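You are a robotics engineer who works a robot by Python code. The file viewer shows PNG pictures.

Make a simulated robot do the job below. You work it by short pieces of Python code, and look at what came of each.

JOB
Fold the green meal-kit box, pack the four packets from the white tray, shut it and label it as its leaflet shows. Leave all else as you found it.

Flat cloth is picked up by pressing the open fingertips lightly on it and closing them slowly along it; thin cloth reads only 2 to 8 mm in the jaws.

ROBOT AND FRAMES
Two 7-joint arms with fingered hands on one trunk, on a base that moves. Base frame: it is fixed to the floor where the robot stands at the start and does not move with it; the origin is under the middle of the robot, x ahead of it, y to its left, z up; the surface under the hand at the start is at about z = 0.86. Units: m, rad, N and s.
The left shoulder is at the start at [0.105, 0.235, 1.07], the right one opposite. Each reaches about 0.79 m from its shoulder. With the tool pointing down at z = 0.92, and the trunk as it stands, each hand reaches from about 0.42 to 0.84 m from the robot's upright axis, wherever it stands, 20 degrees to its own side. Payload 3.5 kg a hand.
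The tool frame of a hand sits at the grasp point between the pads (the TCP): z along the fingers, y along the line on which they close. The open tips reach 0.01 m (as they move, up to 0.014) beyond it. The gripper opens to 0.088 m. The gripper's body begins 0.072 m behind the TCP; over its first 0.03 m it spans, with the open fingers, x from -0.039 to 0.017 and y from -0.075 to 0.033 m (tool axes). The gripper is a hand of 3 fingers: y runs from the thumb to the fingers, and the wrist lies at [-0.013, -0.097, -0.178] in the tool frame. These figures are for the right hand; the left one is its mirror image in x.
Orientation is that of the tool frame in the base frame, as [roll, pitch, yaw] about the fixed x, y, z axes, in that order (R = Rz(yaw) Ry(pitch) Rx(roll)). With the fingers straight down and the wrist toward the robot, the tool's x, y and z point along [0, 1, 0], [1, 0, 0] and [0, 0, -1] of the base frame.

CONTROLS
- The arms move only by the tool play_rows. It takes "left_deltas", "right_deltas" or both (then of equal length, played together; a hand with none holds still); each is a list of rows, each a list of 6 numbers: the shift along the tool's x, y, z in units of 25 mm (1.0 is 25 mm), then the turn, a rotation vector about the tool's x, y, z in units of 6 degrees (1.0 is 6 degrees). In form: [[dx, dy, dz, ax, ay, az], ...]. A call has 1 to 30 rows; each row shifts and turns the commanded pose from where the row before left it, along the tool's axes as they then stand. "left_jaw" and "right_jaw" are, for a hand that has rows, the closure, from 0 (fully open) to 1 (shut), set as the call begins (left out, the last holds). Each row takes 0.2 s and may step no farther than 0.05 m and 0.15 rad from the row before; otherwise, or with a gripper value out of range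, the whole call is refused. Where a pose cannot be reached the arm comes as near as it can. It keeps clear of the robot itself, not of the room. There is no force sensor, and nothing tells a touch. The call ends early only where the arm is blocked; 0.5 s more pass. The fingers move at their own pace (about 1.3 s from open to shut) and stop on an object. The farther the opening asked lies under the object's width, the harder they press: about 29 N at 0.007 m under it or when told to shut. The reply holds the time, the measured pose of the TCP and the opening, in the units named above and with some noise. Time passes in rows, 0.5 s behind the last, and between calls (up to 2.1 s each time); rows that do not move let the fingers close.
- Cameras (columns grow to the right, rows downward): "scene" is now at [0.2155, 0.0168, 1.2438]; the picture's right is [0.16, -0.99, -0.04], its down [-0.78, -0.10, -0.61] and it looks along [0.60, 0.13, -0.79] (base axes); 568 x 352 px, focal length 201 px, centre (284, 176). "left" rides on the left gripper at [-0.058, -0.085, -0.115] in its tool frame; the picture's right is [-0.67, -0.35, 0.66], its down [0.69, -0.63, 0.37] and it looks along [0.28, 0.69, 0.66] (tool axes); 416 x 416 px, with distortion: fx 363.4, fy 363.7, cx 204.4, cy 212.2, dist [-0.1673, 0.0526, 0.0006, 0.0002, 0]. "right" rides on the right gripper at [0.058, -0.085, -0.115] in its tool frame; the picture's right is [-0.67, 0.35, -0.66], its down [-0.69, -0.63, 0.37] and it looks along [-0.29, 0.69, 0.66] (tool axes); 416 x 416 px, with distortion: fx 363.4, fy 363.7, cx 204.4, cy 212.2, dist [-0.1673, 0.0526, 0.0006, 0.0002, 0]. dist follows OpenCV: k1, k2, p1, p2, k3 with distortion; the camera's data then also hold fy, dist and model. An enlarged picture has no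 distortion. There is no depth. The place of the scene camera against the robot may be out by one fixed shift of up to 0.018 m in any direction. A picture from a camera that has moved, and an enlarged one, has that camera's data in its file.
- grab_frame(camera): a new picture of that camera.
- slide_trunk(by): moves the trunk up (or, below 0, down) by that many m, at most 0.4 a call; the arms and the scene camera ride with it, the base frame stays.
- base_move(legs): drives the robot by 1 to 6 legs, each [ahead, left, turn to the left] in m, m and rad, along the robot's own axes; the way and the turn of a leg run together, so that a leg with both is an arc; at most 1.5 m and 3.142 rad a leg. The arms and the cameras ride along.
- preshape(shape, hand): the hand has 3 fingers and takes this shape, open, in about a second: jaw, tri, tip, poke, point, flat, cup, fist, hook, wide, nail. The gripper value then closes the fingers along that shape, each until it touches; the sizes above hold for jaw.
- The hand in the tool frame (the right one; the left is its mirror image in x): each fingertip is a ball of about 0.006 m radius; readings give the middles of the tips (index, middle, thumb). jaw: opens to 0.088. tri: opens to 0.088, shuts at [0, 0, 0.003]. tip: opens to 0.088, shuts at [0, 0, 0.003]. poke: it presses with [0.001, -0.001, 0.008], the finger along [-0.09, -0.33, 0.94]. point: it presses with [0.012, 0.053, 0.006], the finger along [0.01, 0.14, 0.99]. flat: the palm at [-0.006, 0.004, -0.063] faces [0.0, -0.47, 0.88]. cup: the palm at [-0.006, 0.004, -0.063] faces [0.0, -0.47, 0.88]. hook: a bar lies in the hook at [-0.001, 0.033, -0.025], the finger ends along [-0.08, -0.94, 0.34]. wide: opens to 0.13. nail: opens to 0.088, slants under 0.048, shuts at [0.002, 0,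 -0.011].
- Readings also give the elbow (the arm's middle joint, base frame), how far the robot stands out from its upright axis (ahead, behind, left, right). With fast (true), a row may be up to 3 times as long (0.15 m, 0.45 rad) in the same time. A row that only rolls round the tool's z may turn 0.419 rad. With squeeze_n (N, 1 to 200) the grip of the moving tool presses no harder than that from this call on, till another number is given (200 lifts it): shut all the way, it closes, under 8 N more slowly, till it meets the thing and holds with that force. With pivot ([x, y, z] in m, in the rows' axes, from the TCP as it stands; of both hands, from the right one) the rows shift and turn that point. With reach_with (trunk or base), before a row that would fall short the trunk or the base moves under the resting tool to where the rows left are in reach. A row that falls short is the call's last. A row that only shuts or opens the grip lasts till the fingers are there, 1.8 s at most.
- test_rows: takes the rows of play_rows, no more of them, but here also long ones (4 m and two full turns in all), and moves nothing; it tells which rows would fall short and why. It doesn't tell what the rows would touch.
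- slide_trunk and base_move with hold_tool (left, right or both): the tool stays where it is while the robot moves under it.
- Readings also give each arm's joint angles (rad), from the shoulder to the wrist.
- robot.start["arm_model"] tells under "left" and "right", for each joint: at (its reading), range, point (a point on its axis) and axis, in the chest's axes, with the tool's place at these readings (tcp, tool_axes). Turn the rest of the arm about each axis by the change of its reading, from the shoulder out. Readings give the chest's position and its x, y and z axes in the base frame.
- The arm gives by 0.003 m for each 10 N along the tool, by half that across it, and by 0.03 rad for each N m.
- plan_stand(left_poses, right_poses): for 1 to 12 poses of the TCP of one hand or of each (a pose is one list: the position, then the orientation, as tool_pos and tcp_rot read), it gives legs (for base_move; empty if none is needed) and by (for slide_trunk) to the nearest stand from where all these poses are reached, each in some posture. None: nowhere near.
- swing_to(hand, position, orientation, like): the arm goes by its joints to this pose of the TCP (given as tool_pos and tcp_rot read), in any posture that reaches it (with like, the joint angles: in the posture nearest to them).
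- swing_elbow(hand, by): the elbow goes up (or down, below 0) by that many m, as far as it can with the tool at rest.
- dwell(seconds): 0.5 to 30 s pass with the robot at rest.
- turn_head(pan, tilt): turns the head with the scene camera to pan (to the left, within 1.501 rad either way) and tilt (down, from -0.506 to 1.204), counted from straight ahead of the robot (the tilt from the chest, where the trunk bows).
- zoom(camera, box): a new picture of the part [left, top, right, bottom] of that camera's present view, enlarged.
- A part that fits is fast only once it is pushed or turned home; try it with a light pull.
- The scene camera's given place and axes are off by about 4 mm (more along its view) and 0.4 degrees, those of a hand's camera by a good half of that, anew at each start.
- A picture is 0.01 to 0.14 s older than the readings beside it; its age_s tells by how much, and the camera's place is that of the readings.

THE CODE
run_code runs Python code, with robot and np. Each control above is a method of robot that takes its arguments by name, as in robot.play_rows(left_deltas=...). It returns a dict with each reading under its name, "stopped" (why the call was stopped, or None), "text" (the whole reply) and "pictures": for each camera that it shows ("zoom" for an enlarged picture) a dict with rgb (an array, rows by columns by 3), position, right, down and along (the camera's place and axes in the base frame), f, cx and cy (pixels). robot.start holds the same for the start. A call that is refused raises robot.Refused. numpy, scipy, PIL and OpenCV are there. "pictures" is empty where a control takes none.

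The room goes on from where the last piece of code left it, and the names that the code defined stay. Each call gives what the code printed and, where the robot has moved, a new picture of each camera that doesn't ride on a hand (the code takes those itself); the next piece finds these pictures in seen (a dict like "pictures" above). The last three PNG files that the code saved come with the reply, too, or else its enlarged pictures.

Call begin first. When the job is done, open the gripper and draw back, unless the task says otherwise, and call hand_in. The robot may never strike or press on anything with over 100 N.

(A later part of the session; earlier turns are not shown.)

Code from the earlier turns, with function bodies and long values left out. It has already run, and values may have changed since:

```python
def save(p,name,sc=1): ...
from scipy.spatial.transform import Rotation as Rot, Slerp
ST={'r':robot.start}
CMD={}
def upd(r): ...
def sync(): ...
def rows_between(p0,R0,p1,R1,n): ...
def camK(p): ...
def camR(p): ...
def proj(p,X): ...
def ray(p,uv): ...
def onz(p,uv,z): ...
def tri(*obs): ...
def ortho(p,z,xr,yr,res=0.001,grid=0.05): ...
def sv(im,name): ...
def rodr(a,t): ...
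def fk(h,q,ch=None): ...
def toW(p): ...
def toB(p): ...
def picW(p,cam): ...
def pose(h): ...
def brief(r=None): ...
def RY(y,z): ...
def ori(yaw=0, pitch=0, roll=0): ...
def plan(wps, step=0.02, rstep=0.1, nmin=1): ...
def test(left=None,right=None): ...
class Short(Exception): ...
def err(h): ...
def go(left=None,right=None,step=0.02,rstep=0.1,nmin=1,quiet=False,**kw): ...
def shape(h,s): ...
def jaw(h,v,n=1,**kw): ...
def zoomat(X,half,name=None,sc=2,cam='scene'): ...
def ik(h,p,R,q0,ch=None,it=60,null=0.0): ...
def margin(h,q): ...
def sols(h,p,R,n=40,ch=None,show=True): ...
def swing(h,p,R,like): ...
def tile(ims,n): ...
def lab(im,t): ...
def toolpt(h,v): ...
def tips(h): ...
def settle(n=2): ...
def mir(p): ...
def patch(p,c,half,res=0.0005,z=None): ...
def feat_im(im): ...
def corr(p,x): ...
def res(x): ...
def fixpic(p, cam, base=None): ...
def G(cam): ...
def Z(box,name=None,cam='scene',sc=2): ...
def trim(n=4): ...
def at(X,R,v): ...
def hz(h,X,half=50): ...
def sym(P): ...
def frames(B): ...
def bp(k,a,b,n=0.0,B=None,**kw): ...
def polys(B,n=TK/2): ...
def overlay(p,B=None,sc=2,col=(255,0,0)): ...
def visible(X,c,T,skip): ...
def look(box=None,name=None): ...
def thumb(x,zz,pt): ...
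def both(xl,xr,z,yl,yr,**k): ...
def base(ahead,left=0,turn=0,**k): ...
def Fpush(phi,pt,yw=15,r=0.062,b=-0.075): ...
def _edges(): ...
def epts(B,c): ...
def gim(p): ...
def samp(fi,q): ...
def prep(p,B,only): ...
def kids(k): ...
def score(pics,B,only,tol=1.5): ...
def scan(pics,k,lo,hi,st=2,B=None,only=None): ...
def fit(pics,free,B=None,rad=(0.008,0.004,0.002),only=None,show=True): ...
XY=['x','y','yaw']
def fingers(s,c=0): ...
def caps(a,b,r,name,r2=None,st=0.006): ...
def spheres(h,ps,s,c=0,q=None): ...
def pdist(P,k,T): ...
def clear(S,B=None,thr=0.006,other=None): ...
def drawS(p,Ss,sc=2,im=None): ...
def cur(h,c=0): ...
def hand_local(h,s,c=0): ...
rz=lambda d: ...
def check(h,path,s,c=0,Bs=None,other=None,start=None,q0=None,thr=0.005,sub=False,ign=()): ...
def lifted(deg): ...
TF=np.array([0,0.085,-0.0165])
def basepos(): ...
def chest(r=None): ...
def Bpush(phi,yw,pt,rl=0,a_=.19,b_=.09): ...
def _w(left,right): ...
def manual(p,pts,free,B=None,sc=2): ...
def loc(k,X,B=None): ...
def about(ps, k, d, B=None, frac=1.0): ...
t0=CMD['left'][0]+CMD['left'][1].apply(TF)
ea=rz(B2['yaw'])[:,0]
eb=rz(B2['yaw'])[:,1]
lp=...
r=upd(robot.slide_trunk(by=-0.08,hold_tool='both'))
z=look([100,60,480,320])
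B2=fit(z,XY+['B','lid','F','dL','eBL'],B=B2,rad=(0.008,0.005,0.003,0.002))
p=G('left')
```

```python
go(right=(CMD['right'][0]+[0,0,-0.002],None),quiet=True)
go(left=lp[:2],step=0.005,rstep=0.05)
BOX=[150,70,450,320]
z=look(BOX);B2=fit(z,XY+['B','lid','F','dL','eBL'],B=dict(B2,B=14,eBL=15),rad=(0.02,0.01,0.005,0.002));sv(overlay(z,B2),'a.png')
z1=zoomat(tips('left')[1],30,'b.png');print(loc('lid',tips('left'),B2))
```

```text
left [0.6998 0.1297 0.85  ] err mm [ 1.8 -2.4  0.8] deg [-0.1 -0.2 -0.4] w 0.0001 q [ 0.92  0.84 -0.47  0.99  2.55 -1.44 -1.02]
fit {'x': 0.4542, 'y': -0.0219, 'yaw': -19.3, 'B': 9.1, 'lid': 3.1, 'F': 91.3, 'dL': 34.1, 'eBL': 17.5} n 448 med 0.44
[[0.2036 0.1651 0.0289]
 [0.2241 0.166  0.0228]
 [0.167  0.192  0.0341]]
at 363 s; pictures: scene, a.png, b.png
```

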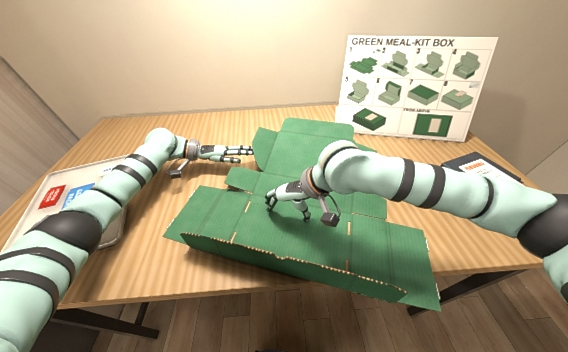

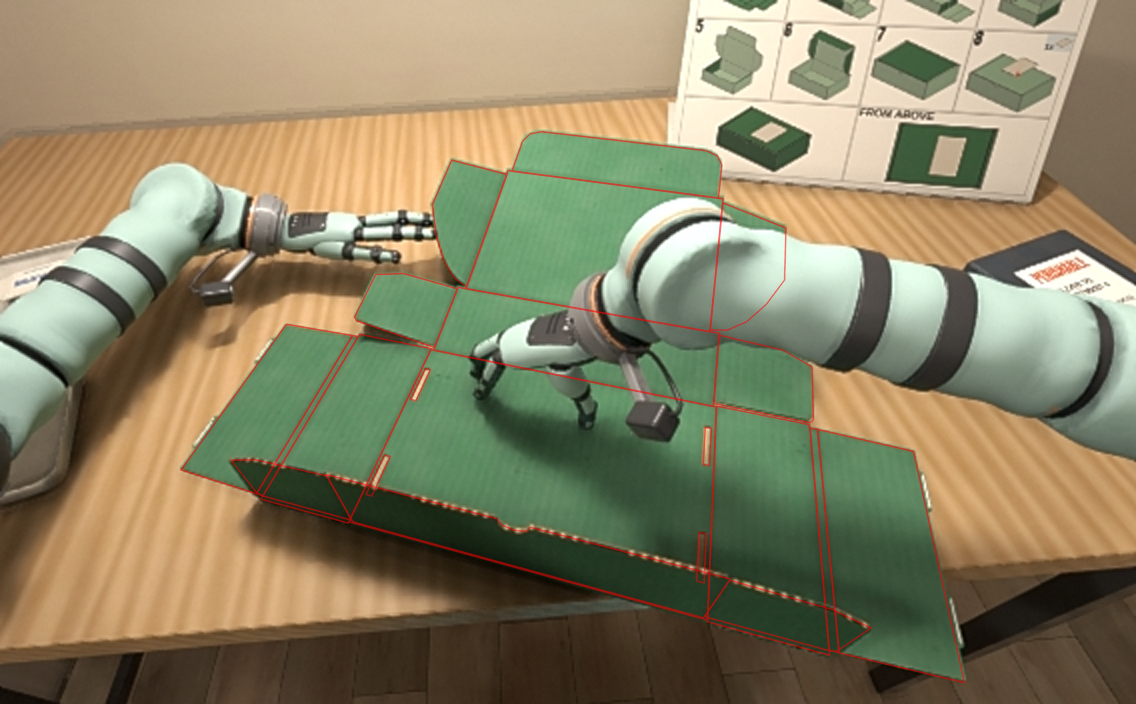

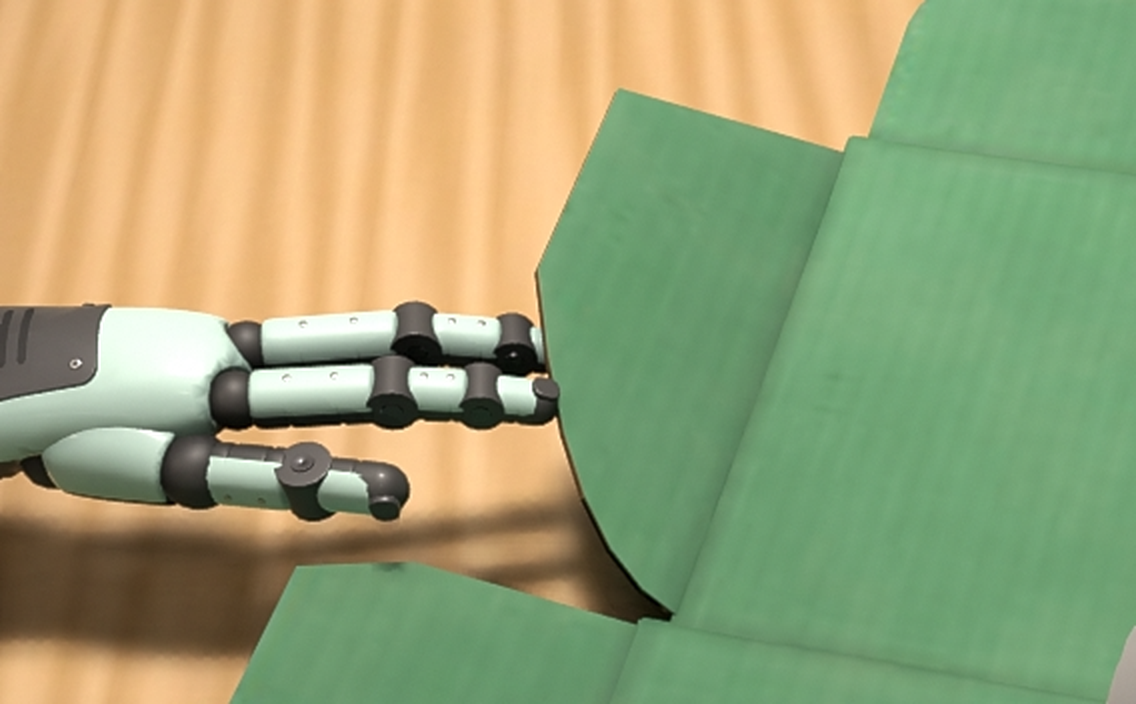

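```python
TM=np.array([0.0094,0.0894,-0.016])
def flatpt(a_,b_,z_,B=None):
    B=B or B2;X=bp('base',a_,b_,B=B);X[2]=z_;return X
go(right=(CMD['right'][0]+[0,0,-0.004],None));print(ST['r']['right_fingertips'])
Rf=ori(-90,23)
lp=[at(flatpt(0.228,0.160,0.886),ori(-88,25),TM),at(flatpt(0.232,0.145,0.879),Rf,TM),at(flatpt(0.232,0.128,0.877),Rf,TM),at(flatpt(0.232,0.112,0.877),Rf,TM)]
check('left',lp,'flat',0,dict(B2,B=9,dL=30),other=cur('right'),thr=0.012,ign=(':dL',':lid'));print(test(left=lp))
```

```text
right [ 0.5043 -0.0193  0.8721] err mm [ 1.1  0.1 12.1] deg [ 1.1 -0.8 -0.4] w 0.0775 q [ 1.37  0.64 -1.15  1.8   1.59 -1.12  0.35]
[[0.0047, 0.0482, 0.0027], [-0.0092, 0.0496, 0.0034], [0.0003, -0.0466, 0.0013]]
l 0 ok m 0.35 q4 0.81 {'th3:eBL': 12}
l 1 ok m 0.37 q4 0.75 {'idx3:table': 10}
l 2 ok m 0.40 q4 0.81 {'th2:eBL': 11, 'idx3:table': 8, 'mid3:table': 11}
l 3 ok m 0.43 q4 0.87 {'th1:eBL': 6, 'th2:eBL': 9, 'th3:eBL': 11, 'idx3:table': 8, 'mid3:table': 11}
every row is in reach
left fingertips at the last pose, as now bent (base frame): [[0.798, -0.001, 0.88], [0.815, -0.015, 0.876], [0.787, 0.044, 0.882]]
at 366 s; pictures: scene
```

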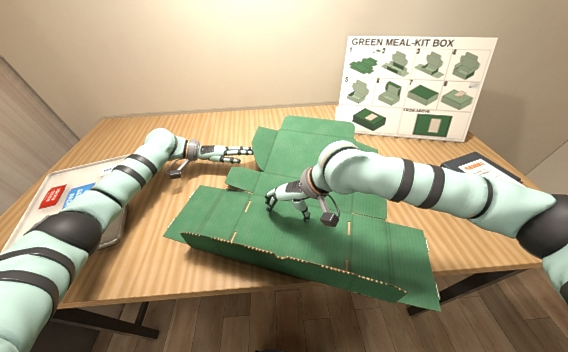

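```python
go(right=(CMD['right'][0]+[0,0,-0.003],None));print(ST['r']['right_fingertips'])
ims=[]
for w in lp:
    go(left=w,step=0.005,rstep=0.05,quiet=True)
    z=look(BOX);B2=fit(z,XY+['B','lid','dL'],B=B2,rad=(0.02,0.01,0.005,0.002));print(loc('lid',tips('left'),B2)[1]);ims.append(zoomat(tips('left')[1],30)['rgb'])
sv(tile(ims,2),'a.png');sv(overlay(z,B2),'b.png')
```

```text
right [ 0.5044 -0.0191  0.8717] err mm [ 1.1  0.3 14.7] deg [ 0.9 -0.9 -0.4] w 0.0764 q [ 1.37  0.64 -1.16  1.8   1.59 -1.12  0.35]
[[0.0047, 0.0482, 0.0027], [-0.0092, 0.0496, 0.0034], [0.0007, -0.047, 0.0014]]
fit {'x': 0.4541, 'y': -0.022, 'yaw': -19.4, 'B': 1.0, 'lid': 3.5, 'dL': 34.7} n 426 med 0.41
[0.2299 0.1604 0.019 ]
fit {'x': 0.454, 'y': -0.0219, 'yaw': -19.4, 'B': 1.9, 'lid': 2.5, 'dL': 35.8} n 429 med 0.41
[0.2354 0.1455 0.0086]
fit {'x': 0.4542, 'y': -0.0218, 'yaw': -19.4, 'B': 7.6, 'lid': 3.5, 'dL': 32.3} n 443 med 0.42
[ 0.2345  0.1275 -0.0083]
fit {'x': 0.4542, 'y': -0.0218, 'yaw': -19.5, 'B': 8.3, 'lid': 5.9, 'dL': 27.7} n 449 med 0.4
[ 0.2353  0.1135 -0.0161]
at 378 s; pictures: scene, a.png, b.png
```

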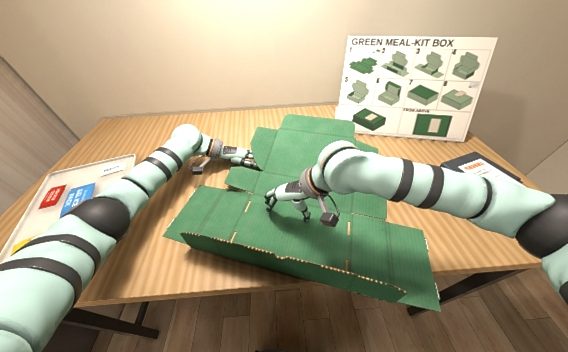

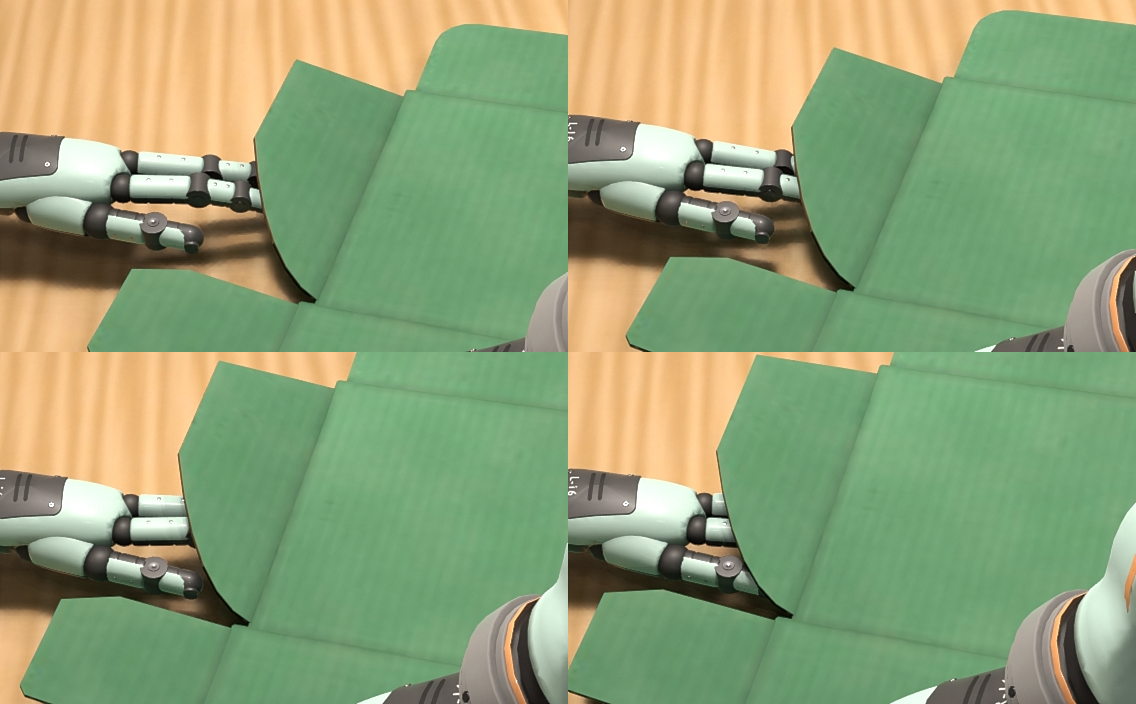

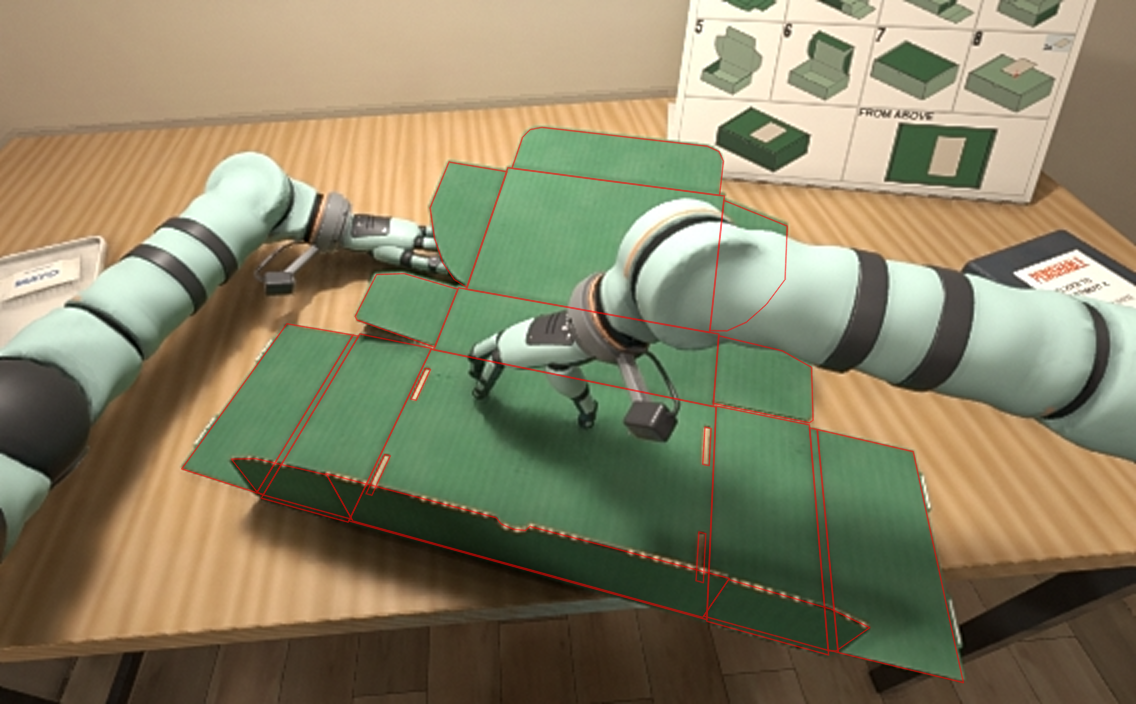

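```python
def touch(h,ps,s,c,B,panels,dirn,parts=None,lim=0.05):
    # slide the pose along dirn till the hand just touches the panels
    T=frames(B);P,r,n=hand_local(h,s,c);P=ps[0]+ps[1].apply(P)
    if parts: m=np.array([any(x.startswith(y) for y in parts) for x in n]);P,r=P[m],r[m]
    for t in np.arange(-lim,lim,0.0005):
        if min((pdist(P+dirn*t,k,T)-r).min() for k in panels)<=0: return (ps[0]+dirn*t,ps[1])
    return ps
def nrm(k,B): return frames(B)[k][0][:,2]
def Bpush(phi,lid,yw,pt,rl,a_,b_):
    B=dict(B2,B=phi,lid=lid);R=Rot.from_euler('z',B['yaw'],degrees=True)*Rot.from_euler('y',-rl,degrees=True)*ori(yw,pt)
    return touch('left',at(bp('lid',a_,b_,-0.01,B=B),R,TM),'flat',0,B,['lid'],nrm('lid',B),('idx','mid'),0.02),B
seq=[Bpush(14,8,-73,30,3,.230,.108),Bpush(22,10,-77,35,8,.226,.100),Bpush(32,10,-80,38,14,.222,.094),Bpush(44,10,-83,40,20,.218,.09),Bpush(56,10,-86,40,25,.215,.09),Bpush(68,10,-88,40,28,.212,.09)]
check('left',[s[0] for s in seq],'flat',0,[s[1] for s in seq],other=cur('right'),thr=0.008,ign=(':lid',));print(test(left=[s[0] for s in seq]))
print(clear(cur('right'),seq[-1][1]))
```

```text
l 0 ok m 0.34 q4 0.77 {'idx1:dL': 3, 'idx2:dL': 0, 'idx3:dL': 0, 'mid1:dL': 5, 'mid2:dL': 2, 'mid3:dL': 3, 'th2:dL': 5, 'th3:dL': -1, 'cam:table': 6}
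l 1 ok m 0.25 q4 0.68 {'cam:IL': 7, 'idx1:dL': 3, 'idx2:dL': 0, 'idx3:dL': 3, 'mid1:dL': 6, 'mid2:dL': 3, 'th2:dL': 6, 'th3:dL': -2, 'cam:table': -3}
l 2 ok m 0.20 q4 0.70 {'th3:B': 6, 'th2:eBL': 7, 'th3:eBL': 8, 'idx1:dL': 2, 'idx2:dL': 0, 'idx3:dL': 7, 'mid1:dL': 6, 'mid2:dL': 4, 'th2:dL': 5, 'th3:dL': -3, 'cam:table': -4}
l 3 ok m 0.17 q4 0.79 {'th3:B': 4, 'th2:eBL': 6, 'th3:eBL': 6, 'idx1:dL': 2, 'idx2:dL': 0, 'mid1:dL': 6, 'mid2:dL': 6, 'th2:dL': 3, 'th3:dL': -6, 'cam:table': 2}
l 4 ok m 0.17 q4 0.92 {'th3:B': 6, 'th2:eBL': 7, 'th3:eBL': 8, 'idx1:dL': 3, 'idx2:dL': 0, 'idx3:dL': 8, 'th2:dL': 3, 'th3:dL': -6}
l 5 ok m 0.17 q4 1.06 {'idx1:dL': 3, 'idx2:dL': 0, 'idx3:dL': 7, 'th2:dL': 1, 'th3:dL': -6}
every row is in reach
left fingertips at the last pose, as now bent (base frame): [[0.723, 0.036, 0.966], [0.731, 0.02, 0.977], [0.73, 0.076, 0.947]]
{'idx3:base': 2, 'mid3:base': 1, 'th3:base': 1, 'idx3:table': 5, 'mid3:table': 4, 'th3:table': 4}
at 380 s; pictures: scene
```

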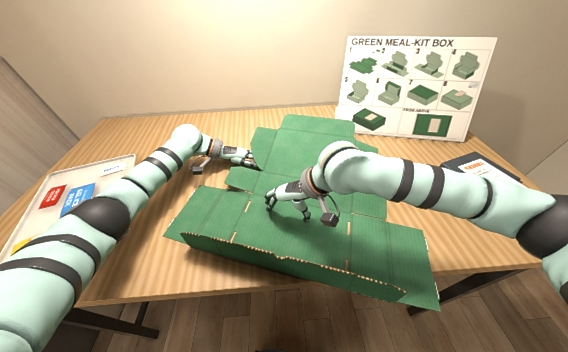

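```python
seq=[Bpush(14,8,-73,28,0,.230,.108),Bpush(22,10,-77,33,2,.226,.102),Bpush(32,10,-80,36,7,.222,.096),Bpush(44,10,-83,38,14,.218,.092),Bpush(56,10,-86,40,22,.215,.09),Bpush(68,10,-88,40,28,.212,.09)]
check('left',[s[0] for s in seq],'flat',0,[s[1] for s in seq],other=cur('right'),thr=0.016,ign=(':lid',':dL',':eBL',':B'))
FREE=XY+['B','lid','dL','eBL','tuck']
for s in seq[:3]:
    go(left=s[0],step=0.006,rstep=0.05,quiet=True)
    z=look(BOX);B2=fit(z,FREE,B=dict(B2,B=s[1]['B'],lid=s[1]['lid']),rad=(0.02,0.01,0.005,0.002));print(loc('lid',tips('left'),B2)[1])
sv(overlay(z,B2),'b.png')
```

```text
l 0 ok m 0.36 q4 0.77 {}
l 1 ok m 0.26 q4 0.68 {'cam:table': 14}
l 2 ok m 0.21 q4 0.72 {'cam:table': 13}
l 3 ok m 0.18 q4 0.82 {}
l 4 ok m 0.16 q4 0.91 {}
l 5 ok m 0.17 q4 1.06 {}
fit {'x': 0.4541, 'y': -0.0218, 'yaw': -19.5, 'B': 12.0, 'lid': 10.0, 'dL': 27.4, 'eBL': 20.2, 'tuck': -2.1} n 455 med 0.43
[ 0.2347  0.1078 -0.0159]
fit {'x': 0.4541, 'y': -0.0219, 'yaw': -19.4, 'B': 21.3, 'lid': 5.6, 'dL': 36.1, 'eBL': 22.7, 'tuck': -0.1} n 451 med 0.4
[ 0.2306  0.1015 -0.0149]
fit {'x': 0.4542, 'y': -0.0217, 'yaw': -19.4, 'B': 31.1, 'lid': 7.0, 'dL': 44.9, 'eBL': 15.6, 'tuck': -0.6} n 430 med 0.45
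[ 0.2255  0.0979 -0.0162]
at 387 s; pictures: scene, b.png
```

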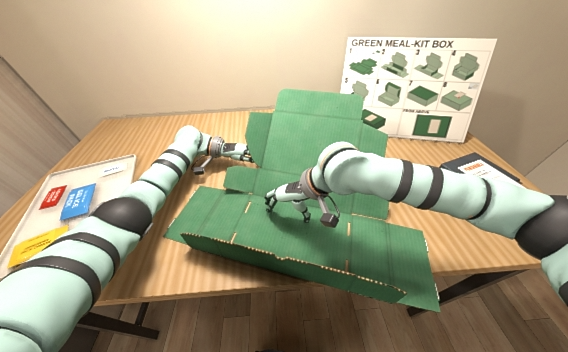

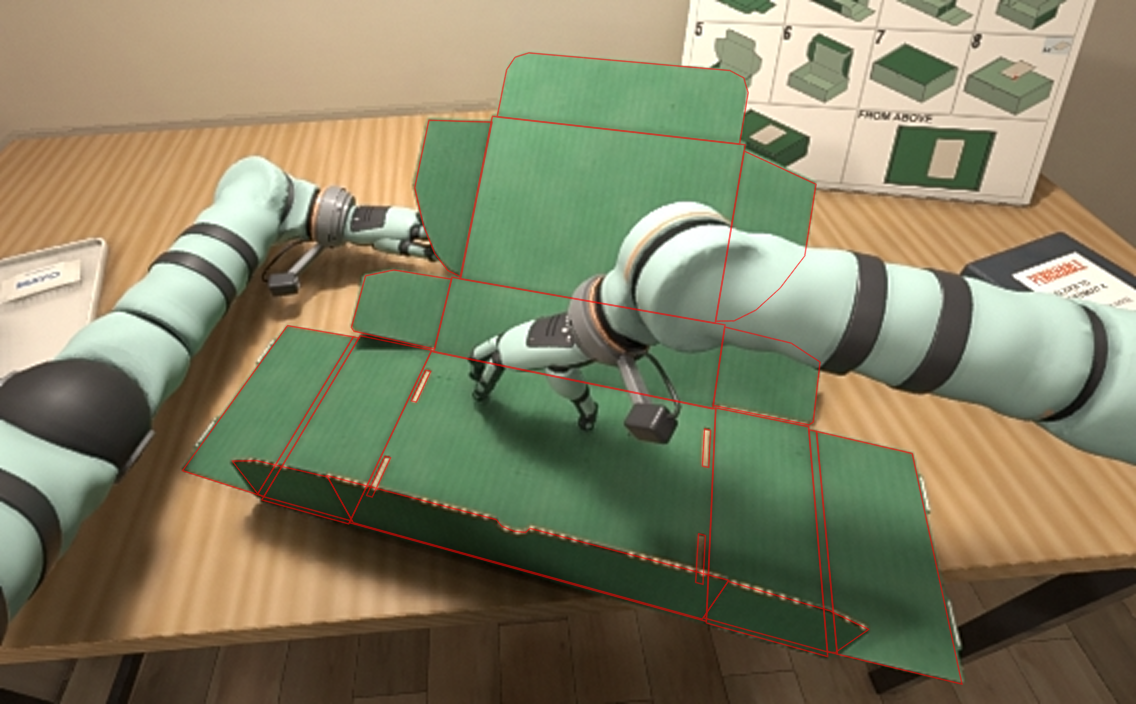

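```python
BOX=[150,0,450,320]
seq=[Bpush(44,8,-85,38,15,.222,.096),Bpush(56,8,-88,40,24,.22,.096),Bpush(68,8,-90,40,31,.218,.096)]
for s in seq:
    go(left=s[0],step=0.006,rstep=0.05,quiet=True)
    z=look(BOX);B2=fit(z,FREE,B=dict(B2,B=s[1]['B'],lid=s[1]['lid']),rad=(0.02,0.01,0.005,0.002));print(loc('lid',tips('left'),B2)[1])
sv(overlay(z,B2),'b.png')
```

```text
fit {'x': 0.454, 'y': -0.0216, 'yaw': -19.4, 'B': 44.6, 'lid': 2.2, 'dL': 43.3, 'eBL': 9.7, 'tuck': 2.3} n 431 med 0.52
[ 0.2248  0.0956 -0.0167]
fit {'x': 0.4541, 'y': -0.0216, 'yaw': -19.4, 'B': 59.9, 'lid': 0.7, 'dL': 36.2, 'eBL': 7.4, 'tuck': 7.1} n 420 med 0.68
[ 0.2225  0.0938 -0.0215]
fit {'x': 0.4539, 'y': -0.0218, 'yaw': -19.4, 'B': 73.7, 'lid': -4.3, 'dL': 43.4, 'eBL': 9.1, 'tuck': 4.4} n 399 med 0.51
[ 0.2239  0.0958 -0.0223]
at 395 s; pictures: scene, b.png
```

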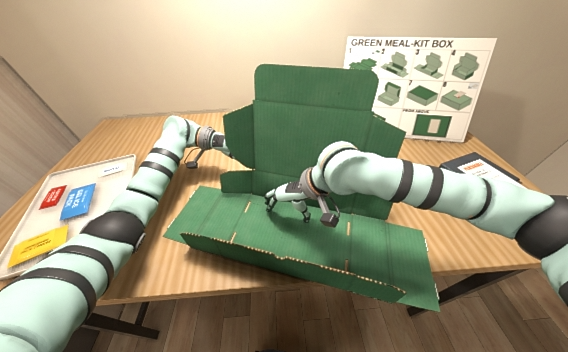

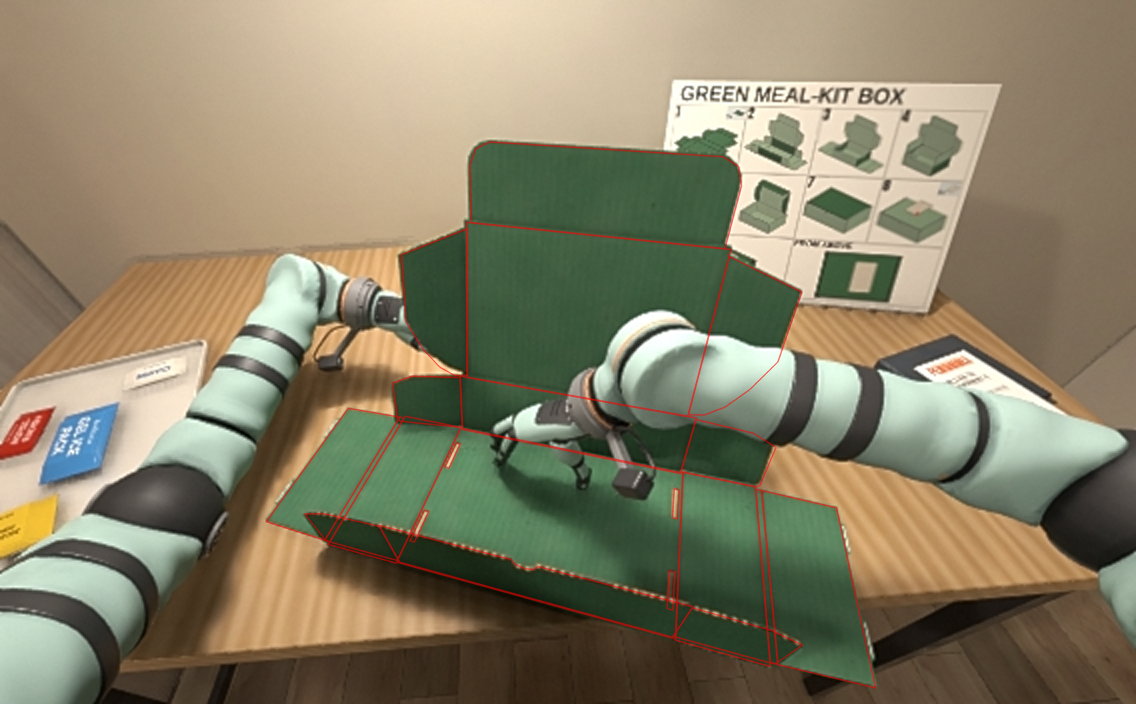

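```python
back=[Bpush(56,4,-88,40,24,.22,.096)[0],Bpush(44,4,-85,38,15,.222,.096)[0],Bpush(30,4,-80,35,6,.224,.098)[0]]
go(left=back,step=0.008,rstep=0.06)
z=look(BOX);B2=scan(z,'B',26,66,B=dict(B2,lid=0));B2=fit(z,FREE,B=B2,rad=(0.02,0.01,0.005,0.002));sv(overlay(z,B2),'a.png');print(clear(cur('left'),B2,0.015))
```

```text
left [0.6983 0.0587 0.8534] err mm [ 3.3 -3.5 -0.1] deg [-0.1 -0.1 -0.2] w 0.0002 q [ 1.08  0.54 -0.2   0.65  2.46 -1.82 -1.12]
scan B 38.0 score 6.60 med 1.90
fit {'x': 0.4542, 'y': -0.0214, 'yaw': -19.5, 'B': 32.1, 'lid': 8.3, 'dL': 31.5, 'eBL': 17.7, 'tuck': -1.0} n 427 med 0.51
{'th3:B': 12, 'idx1:lid': 11, 'idx2:lid': 9, 'idx3:lid': 11, 'th3:lid': 6, 'th3:eBL': 14, 'idx1:dL': 11, 'idx2:dL': 9, 'idx3:dL': 13, 'th2:dL': 12, 'th3:dL': 3, 'cam:table': 11}
at 400 s; pictures: scene, a.png
```

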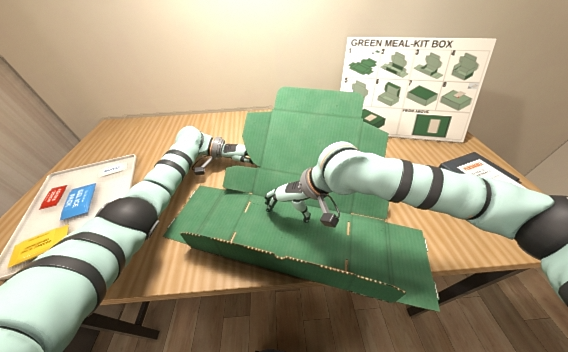

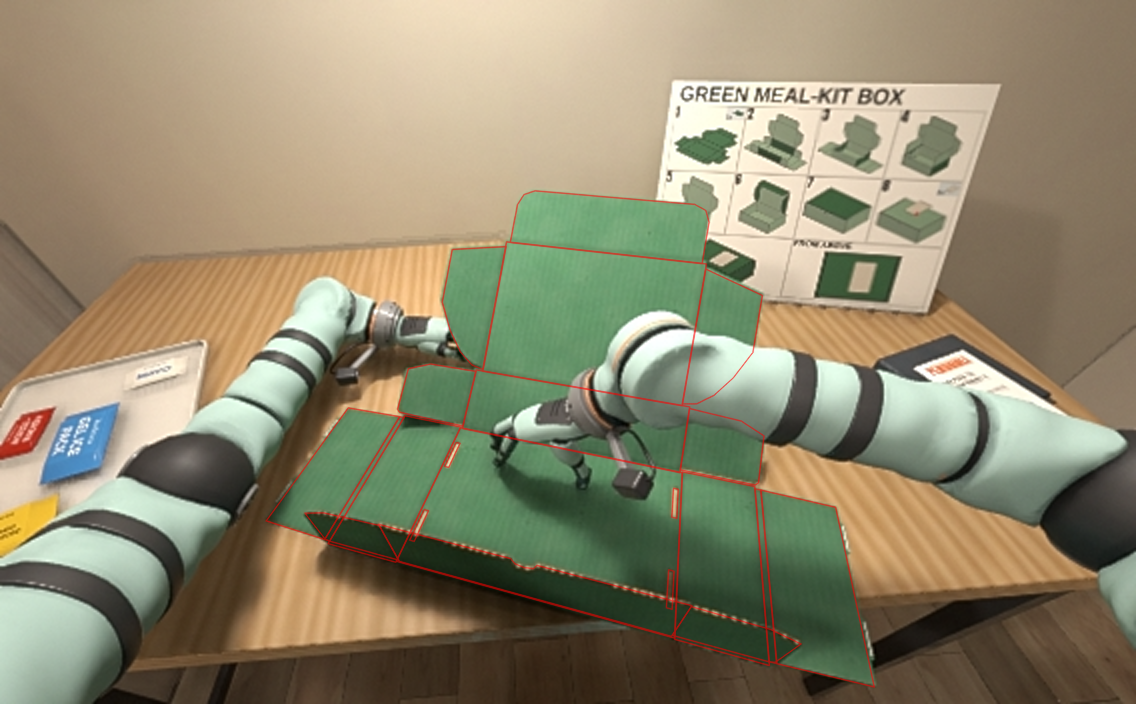

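```python
t0=CMD['left'][0];eb=rz(B2['yaw'])[:,1];ea=rz(B2['yaw'])[:,0]
lp=[(t0+eb*0.05+[0,0,0.002],CMD['left'][1]),(t0+eb*0.12-ea*0.01+[0,0,0.02],CMD['left'][1]),(np.array([0.55,0.27,1.0]),ori(-55,10))]
check('left',lp,'flat',0,B2,thr=0.008,sub=True);print(test(left=lp))
go(left=lp,step=0.012)
go(right=(CMD['right'][0]+[0,0,0.05],None),step=0.01);print(trim(3))
```

```text
l 0 IKERR 0.003 m 0.12 q4 0.16 {}
l 1 IKERR 0.025 m 0.06 q4 0.09 {}
l 2 IKERR 1.094 m 0.00 q4 0.03 {'upper:table': -58, 'elbow:tray': -57, 'upper:tray': -62, 'elbow:table': -55, 'forearm:table': -51, 'forearm:tray': -55}
left hand would fall short: row 1, 2, 3 (row 1: the arm is stretched; short by 0.005 m and 0.0 rad; another posture of the arm reaches the last pose; with reach_with the robot looks for a place from which the rows are in reach)
left fingertips at the last pose, as now bent (base frame): [[0.752, 0.21, 1.03], [0.773, 0.206, 1.032], [0.718, 0.235, 1.046]]
!! None ['left hand out of reach, approached as far as the arm can: row 6 (row 6: the arm is stretched; short by 0.012 m and 0.0 rad)']
left err [ 145.5187 -154.7022 -129.95  ] [-22.0806 -10.7792 -40.6509]
Traceback (most recent call last):
  File "code64", line 5, in <module>
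    go(left=lp,step=0.012)
    ~~^^^^^^^^^^^^^^^^^^^^
  File "code9", line 42, in go
    raise Short()
Short
at 404 s; pictures: scene
```

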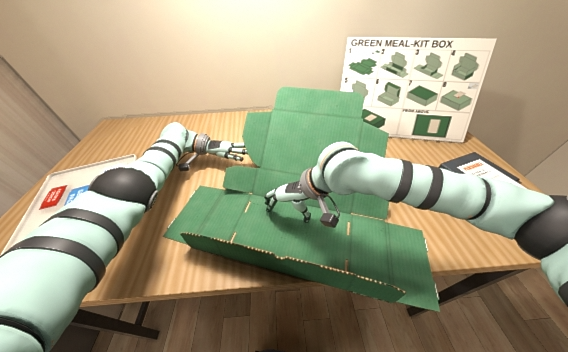

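```python
_go=go
def go(left=None,right=None,force=False,**k):
    w=_w(left,right)
    if not force and any(p is not None or R is not None for h in w for p,R in w[h]):
        t=test(left,right)
        if 'short' in t: print('NOT MOVED:',t);raise Short()
    return _go(left=left,right=right,**k)
brief();t1=tips('left')[1];print(loc('lid',tips('left'),B2))
lp=[at(t1+[0,0.03,0.003],ori(-90,32),TM),at(t1+[-0.02,0.06,0.03],ori(-80,25),TM),(np.array([0.55,0.27,1.0]),ori(-55,10))]
check('left',lp,'flat',0,B2,thr=0.008,sub=True);print(test(left=lp))
```

```text
t 404.0 stopped None
  left [0.7131 0.1062 0.8574] y [-0.2  -0.79  0.58] z [-0.01 -0.59 -0.81] w 0.0002 flat q [ 1.26  0.56 -0.13  0.22  2.48 -2.05 -1.23]
  right [ 0.503  -0.0196  0.8703] y [0.42 0.91 0.03] z [ 0.02  0.02 -1.  ] w 0.0772 jaw q [ 1.36  0.64 -1.15  1.8   1.59 -1.11  0.34]
[[ 0.2052  0.1524 -0.0181]
 [ 0.2248  0.1457 -0.0246]
 [ 0.1799  0.184  -0.001 ]]
l 0 ok m 0.45 q4 0.87 {}
l 1 ok m 0.60 q4 1.37 {}
l 2 ok m 0.47 q4 2.04 {}
every row is in reach
left fingertips at the last pose, as now bent (base frame): [[0.749, 0.214, 1.03], [0.771, 0.209, 1.031], [0.716, 0.238, 1.046]]
at 406 s; pictures: scene
```

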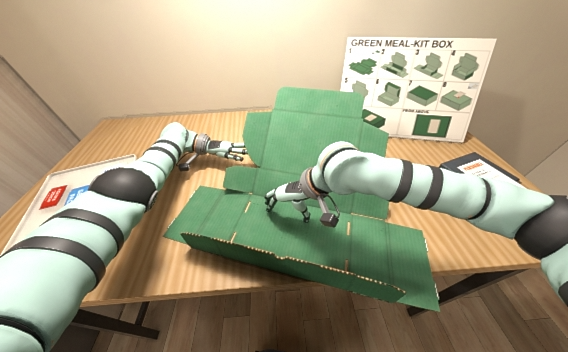

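```python
go(left=lp,step=0.015)
go(right=(CMD['right'][0]+[0,0,0.06],None),step=0.01)
def rezero(n=6,hands=('left','right')):
    E={h:[] for h in hands}
    for i in range(n):
        upd(robot.dwell(seconds=0.5))
        for h in E: E[h].append(pose(h))
    for h in E:
        p=np.mean([e[0] for e in E[h]],0);print(h,'offset',((p-CMD[h][0])*1000).round(1));CMD[h]=(p,Rot.concatenate([e[1] for e in E[h]]).mean())
rezero()
go(right=[(np.array([0.47,-0.08,1.02]),ori(50)),(np.array([0.42,-0.22,1.05]),ori(15))],left=([0.48,0.25,1.05],ori(-25)))
base(0,0,0.225);base(-0.09,-0.035,0)
r=upd(robot.slide_trunk(by=0.08));rezero(4)
upd(robot.turn_head(pan=0.0,tilt=0.66))
BOX=[150,60,420,300]
z=look(BOX);B2=fit(z,FREE+['F'],B=B2,rad=(0.02,0.01,0.005,0.002));sv(overlay(z,B2),'a.png');brief()
```

```text
left [0.5477 0.2695 0.9997] err mm [-2.3 -0.5 -0.3] deg [-0.2  0.   0.1] w 0.0002 q [ 0.08  1.42  0.39  2.06  2.15 -1.3   0.08]
right [ 0.5025 -0.0214  0.9204] err mm [-0.8 -2.   3.4] deg [ 0.1 -0.   0.1] w 0.0869 q [ 1.48  0.68 -1.13  1.82  1.73 -1.19  0.39]
left offset [ 0.3  0.1 -0.3]
right offset [-1.1 -1.7  3.3]
left [0.4795 0.2484 1.0508] err mm [-0.5 -1.6  0.8] deg [-0.1 -0.3 -0.2] w 0.0002 q [-0.19  1.66  0.84  2.39  2.04 -1.53  1.11]
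right [ 0.421  -0.2195  1.048 ] err mm [ 1.   0.5 -2. ] deg [ 0.  -0.  -0.1] w 0.0869 q [ 1.69  1.49 -1.06  2.39  1.87 -1.4   1.32]
base at [0.0481 0.0253] 0.002 None
base at [-0.0438 -0.0129] 0.001 None
left offset [ 0.3  0.8 81. ]
right offset [-0.1 -0.1 80.2]
fit {'x': 0.4549, 'y': -0.0217, 'yaw': -19.4, 'B': 33.8, 'lid': 4.4, 'dL': 34.2, 'eBL': 7.6, 'tuck': 2.7, 'F': 89.9} n 447 med 0.56
t 432.0 stopped None
  left [0.3276 0.3051 1.1302] y [ 0.98 -0.21  0.  ] z [ 0.01  0.   -1.  ] w 0.0002 flat q [-0.1   1.77  0.56  2.31  1.97 -1.37  1.04]
  right [ 0.3751 -0.1665  1.1283] y [0.88 0.47 0.  ] z [ 0.  0. -1.] w 0.0869 jaw q [ 1.53  1.4  -1.03  2.29  1.83 -1.41  1.26]
at 432 s; pictures: scene, a.png
```

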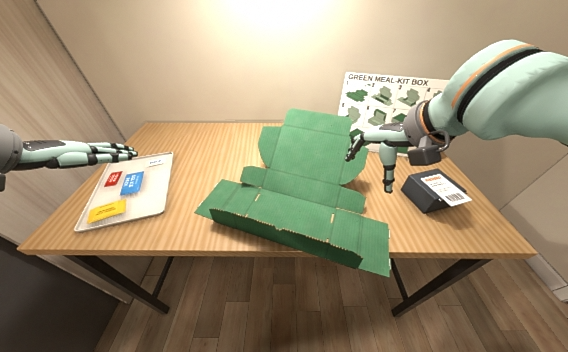

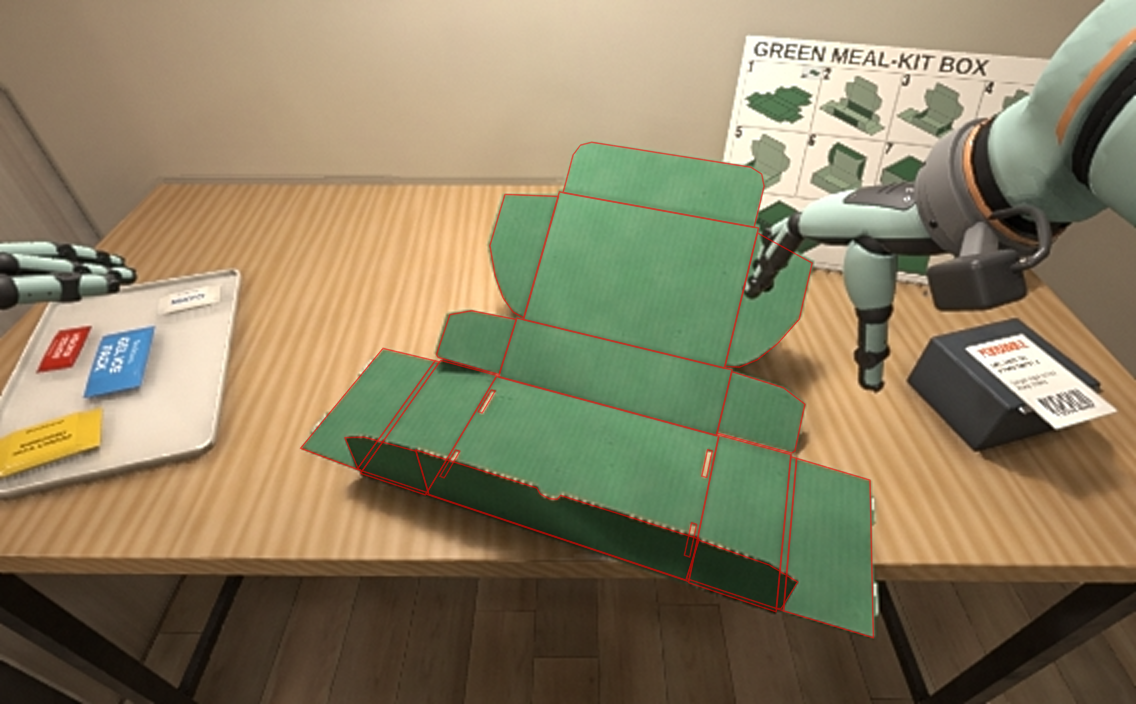

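```python
go(left=([0.40,0.22,1.10],ori(-15)))
def elbow(h,by):
    r=upd(robot.swing_elbow(hand=h,by=by));print(h,'elbow',toW(r[h+'_elbow']),r[h+'_joint angles'],r['stopped'],err(h)[0].round(1))
print(toW(ST['r']['left_elbow']),toW(ST['r']['right_elbow']))
elbow('left',0.18)
shape('left','jaw')
BX=dict(B2)
def Fgrip(b_,B,up=0,pt=-8,r_=0.056): return (bp('F',-.086-r_,b_,0,B=B)+[0,0,up],ori(B['yaw'],pt))
BT=dict(BX,x=0.475,y=0.0,yaw=0.0)
mids=[{k:(BX[k]*(1-t)+BT[k]*t) for k in BX} for t in np.linspace(0,1,7)]
Lp=[Fgrip(.11,BX,0.08),Fgrip(.11,BX)]+[Fgrip(.11,m,0.002) for m in mids[1:]]
Rp=[Fgrip(-.11,BX,0.08),Fgrip(-.11,BX)]+[Fgrip(-.11,m,0.002) for m in mids[1:]]
check('left',Lp,'jaw',0.55,[BX,BX]+mids[1:],other=[spheres('right',w,'jaw',.55) for w in Rp],sub=True);check('right',Rp,'jaw',0.55,[BX,BX]+mids[1:],sub=True);print(test(Lp,Rp))
```

```text
left [0.4004 0.2196 1.1023] err mm [ 0.4 -0.4  2.3] deg [-0.2 -0.1  0.2] w 0.0002 q [-0.48  2.43  0.62  2.13  1.8  -0.68  1.08]
[0.1022 0.423  1.3958] [ 0.1795 -0.486   1.2768]
left elbow [0.0983 0.3938 1.4237] [-0.34, 2.555, 0.424, 2.135, 1.857, -0.503, 1.0] None [ 0.6 -0.1  2. ]
left jaw [[-0.0063, 0.0499, 0.0022], [0.0084, 0.053, 0.0032], [-0.0077, -0.0435, 0.0031]] 0.0841
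l 0 IKERR 0.082 m 0.00 q4 1.95 {}
l 1 IKERR 0.146 m 0.00 q4 1.94 {}
l 2 IKERR 0.143 m 0.00 q4 1.96 {}
l 3 IKERR 0.143 m 0.00 q4 1.98 {}
l 4 IKERR 0.144 m 0.00 q4 2.00 {}
l 5 IKERR 0.145 m 0.00 q4 2.02 {}
l 6 IKERR 0.148 m 0.00 q4 2.03 {}
l 7 IKERR 0.151 m 0.00 q4 2.05 {}
r 0 ok m 0.24 q4 2.27 {}
r 1 ok m 0.21 q4 2.21 {}
r 2 ok m 0.31 q4 2.20 {}
r 3 ok m 0.33 q4 2.19 {}
r 4 ok m 0.35 q4 2.17 {}
r 5 ok m 0.37 q4 2.15 {}
r 6 ok m 0.39 q4 2.12 {}
r 7 ok m 0.42 q4 2.09 {}
left hand would fall short: row 2, 3, 4, 5, 6, 7, 8, 9, 10, 11 (row 2: joint 1, 2 at its end (1 is at the shoulder); short by 0.003 m and 0.0 rad; another posture of the arm reaches the last pose; with reach_with the robot looks for a place from which the rows are in reach)
left fingertips at the last pose, as now bent (base frame): [[0.581, 0.16, 0.911], [0.588, 0.173, 0.909], [0.492, 0.185, 0.923]]
right fingertips at the last pose, as now bent (base frame): [[0.518, -0.037, 0.909], [0.516, -0.051, 0.909], [0.424, -0.013, 0.925]]
at 436 s; pictures: scene
```

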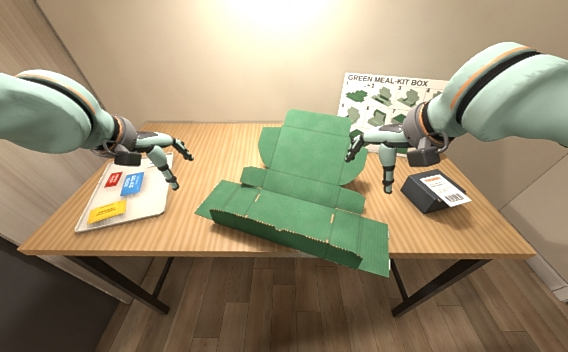

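```python
tp=np.array([0.42,0.2,1.12]);q,e,pts=ik('left',tp,ori(-15),[1.4,1.2,-1.0,2.2,1.8,-1.6,1.4]);print(q,e,pts[3])
swing('left',tp,ori(-15),q);rezero(3)
check('left',Lp,'jaw',0.55,[BX,BX]+mids[1:],other=[spheres('right',w,'jaw',.55) for w in Rp],sub=True);print(test(Lp,Rp))
```

```text
[ 1.3476  1.3818 -0.9017  2.1422  1.7736 -1.5246  1.3156] 0.00019779138056711545 [0.1758 0.475  1.2497]
left swing None err [-0.2  0.1 -0.3] [ 0.2 -0.1  0.1] [1.316, 1.379, -0.883, 2.161, 1.758, -1.529, 1.326]
left offset [-0.3  1.2  0.4]
right offset [1.3 0.4 1.2]
l 0 ok m 0.44 q4 2.08 {}
l 1 ok m 0.50 q4 2.01 {}
l 2 ok m 0.48 q4 2.04 {}
l 3 ok m 0.46 q4 2.06 {}
l 4 ok m 0.44 q4 2.07 {}
l 5 ok m 0.43 q4 2.09 {}
l 6 ok m 0.42 q4 2.10 {}
l 7 ok m 0.41 q4 2.11 {}
every row is in reach
left fingertips at the last pose, as now bent (base frame): [[0.581, 0.16, 0.91], [0.585, 0.174, 0.909], [0.488, 0.195, 0.925]]
right fingertips at the last pose, as now bent (base frame): [[0.516, -0.038, 0.908], [0.514, -0.052, 0.908], [0.423, -0.014, 0.923]]
at 441 s; pictures: scene
```

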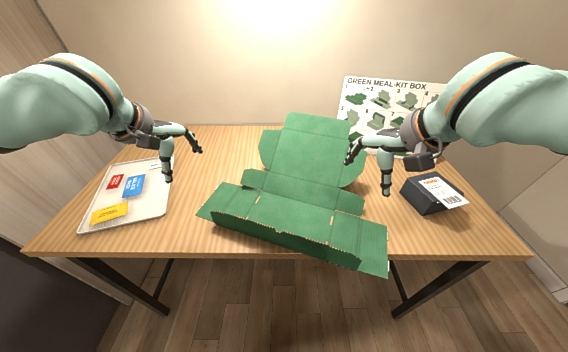

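```python
go(left=Lp[0],right=Rp[0],left_jaw=0.55,right_jaw=0.55,squeeze_n=10);go(left=Lp[1],right=Rp[1],step=0.012)
go(left=(None,None),right=(None,None),left_jaw=1,right_jaw=1,squeeze_n=10,nmin=6)
go(left=Lp[2:],right=Rp[2:],step=0.008)
go(left=(None,None),right=(None,None),left_jaw=0.5,right_jaw=0.5,nmin=4)
go(left=(CMD['left'][0]+[0,0,0.07],None),right=(CMD['right'][0]+[0,0,0.07],None))
go(left=([0.42,0.24,1.05],ori(-20)),right=([0.42,-0.24,1.05],ori(20)))
z=look(BOX);BX=fit(z,FREE+['F','dR','eBR'],B=BT,rad=(0.02,0.01,0.005,0.002));sv(overlay(z),'a.png')
```

```text
left [0.4087 0.1105 0.9983] err mm [-1.5 -0.2  0.8] deg [-0.1 -0.2 -0.1] w 0.0392 q [ 1.27  1.02 -1.09  2.11  1.54 -1.6   1.51]
right [ 0.3381 -0.0987  0.9971] err mm [ 0.8 -1.8 -0.4] deg [-0.3 -0.1 -0.1] w 0.0396 q [ 1.7   0.86 -1.52  2.29  1.78 -1.93  2.79]
left [0.4091 0.1066 0.9184] err mm [-1.1 -4.1  0.9] deg [-0.2 -0.1 -0. ] w 0.0392 q [ 1.11  0.94 -1.15  2.04  1.29 -1.49  1.47]
right [ 0.3373 -0.0982  0.9155] err mm [ 0.1 -1.3 -2. ] deg [-0.3 -0.1  0. ] w 0.0396 q [ 1.52  0.78 -1.63  2.23  1.51 -1.89  2.81]
left [0.4094 0.1071 0.9186] err mm [-0.8 -3.6  1.1] deg [-0.  -0.1  0.2] w 0.0 q [ 1.11  0.94 -1.15  2.04  1.29 -1.49  1.47]
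right [ 0.3376 -0.0982  0.9171] err mm [ 0.4 -1.3 -0.4] deg [-0.3 -0.1 -0.1] w 0.0 q [ 1.52  0.77 -1.63  2.23  1.52 -1.89  2.82]
left [0.3879 0.108  0.9185] err mm [-1. -2. -1.] deg [-0.3  0.1  0.2] w 0.0 q [ 1.14  0.91 -1.2   2.13  1.32 -1.77  2.02]
right [ 0.3882 -0.1099  0.9177] err mm [-0.7  0.1 -1.8] deg [-0.2  0.3 -0.4] w 0.0 q [ 1.41  0.9  -1.5   2.11  1.32 -1.59  2.14]
left [0.388  0.1079 0.9183] err mm [-0.9 -2.1 -1.2] deg [-0.3  0.1  0.1] w 0.0435 q [ 1.14  0.9  -1.2   2.13  1.32 -1.77  2.02]
right [ 0.3883 -0.1096  0.9173] err mm [-0.6  0.4 -2.2] deg [-0.3  0.2 -0.5] w 0.0434 q [ 1.4   0.9  -1.5   2.11  1.32 -1.59  2.14]
left [0.3885 0.1076 0.9901] err mm [-0.4 -2.4  0.6] deg [-0.3  0.1  0.1] w 0.0435 q [ 1.3   0.97 -1.15  2.19  1.57 -1.86  2.06]
right [ 0.3895 -0.1118  0.9867] err mm [ 0.6 -1.8 -2.8] deg [-0.2  0.1  0.1] w 0.0434 q [ 1.55  0.97 -1.44  2.17  1.54 -1.65  2.11]
left [0.419  0.2404 1.0476] err mm [-1.   0.4 -2.4] deg [ 0.  -0.1 -0. ] w 0.0435 q [ 1.02  1.46 -0.8   2.17  1.6  -1.27  1.05]
right [ 0.4198 -0.241   1.0491] err mm [-0.2 -1.  -0.9] deg [-0.  -0.2  0. ] w 0.0434 q [ 1.38  1.5  -1.22  2.19  1.54 -1.12  1.13]
fit {'x': 0.469, 'y': 0.0007, 'yaw': 0.2, 'B': 33.0, 'lid': 3.9, 'dL': 29.5, 'eBL': 3.7, 'tuck': 4.2, 'F': 88.6, 'dR': 0.8, 'eBR': -3.9} n 463 med 0.25
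at 460 s; pictures: scene, a.png
```

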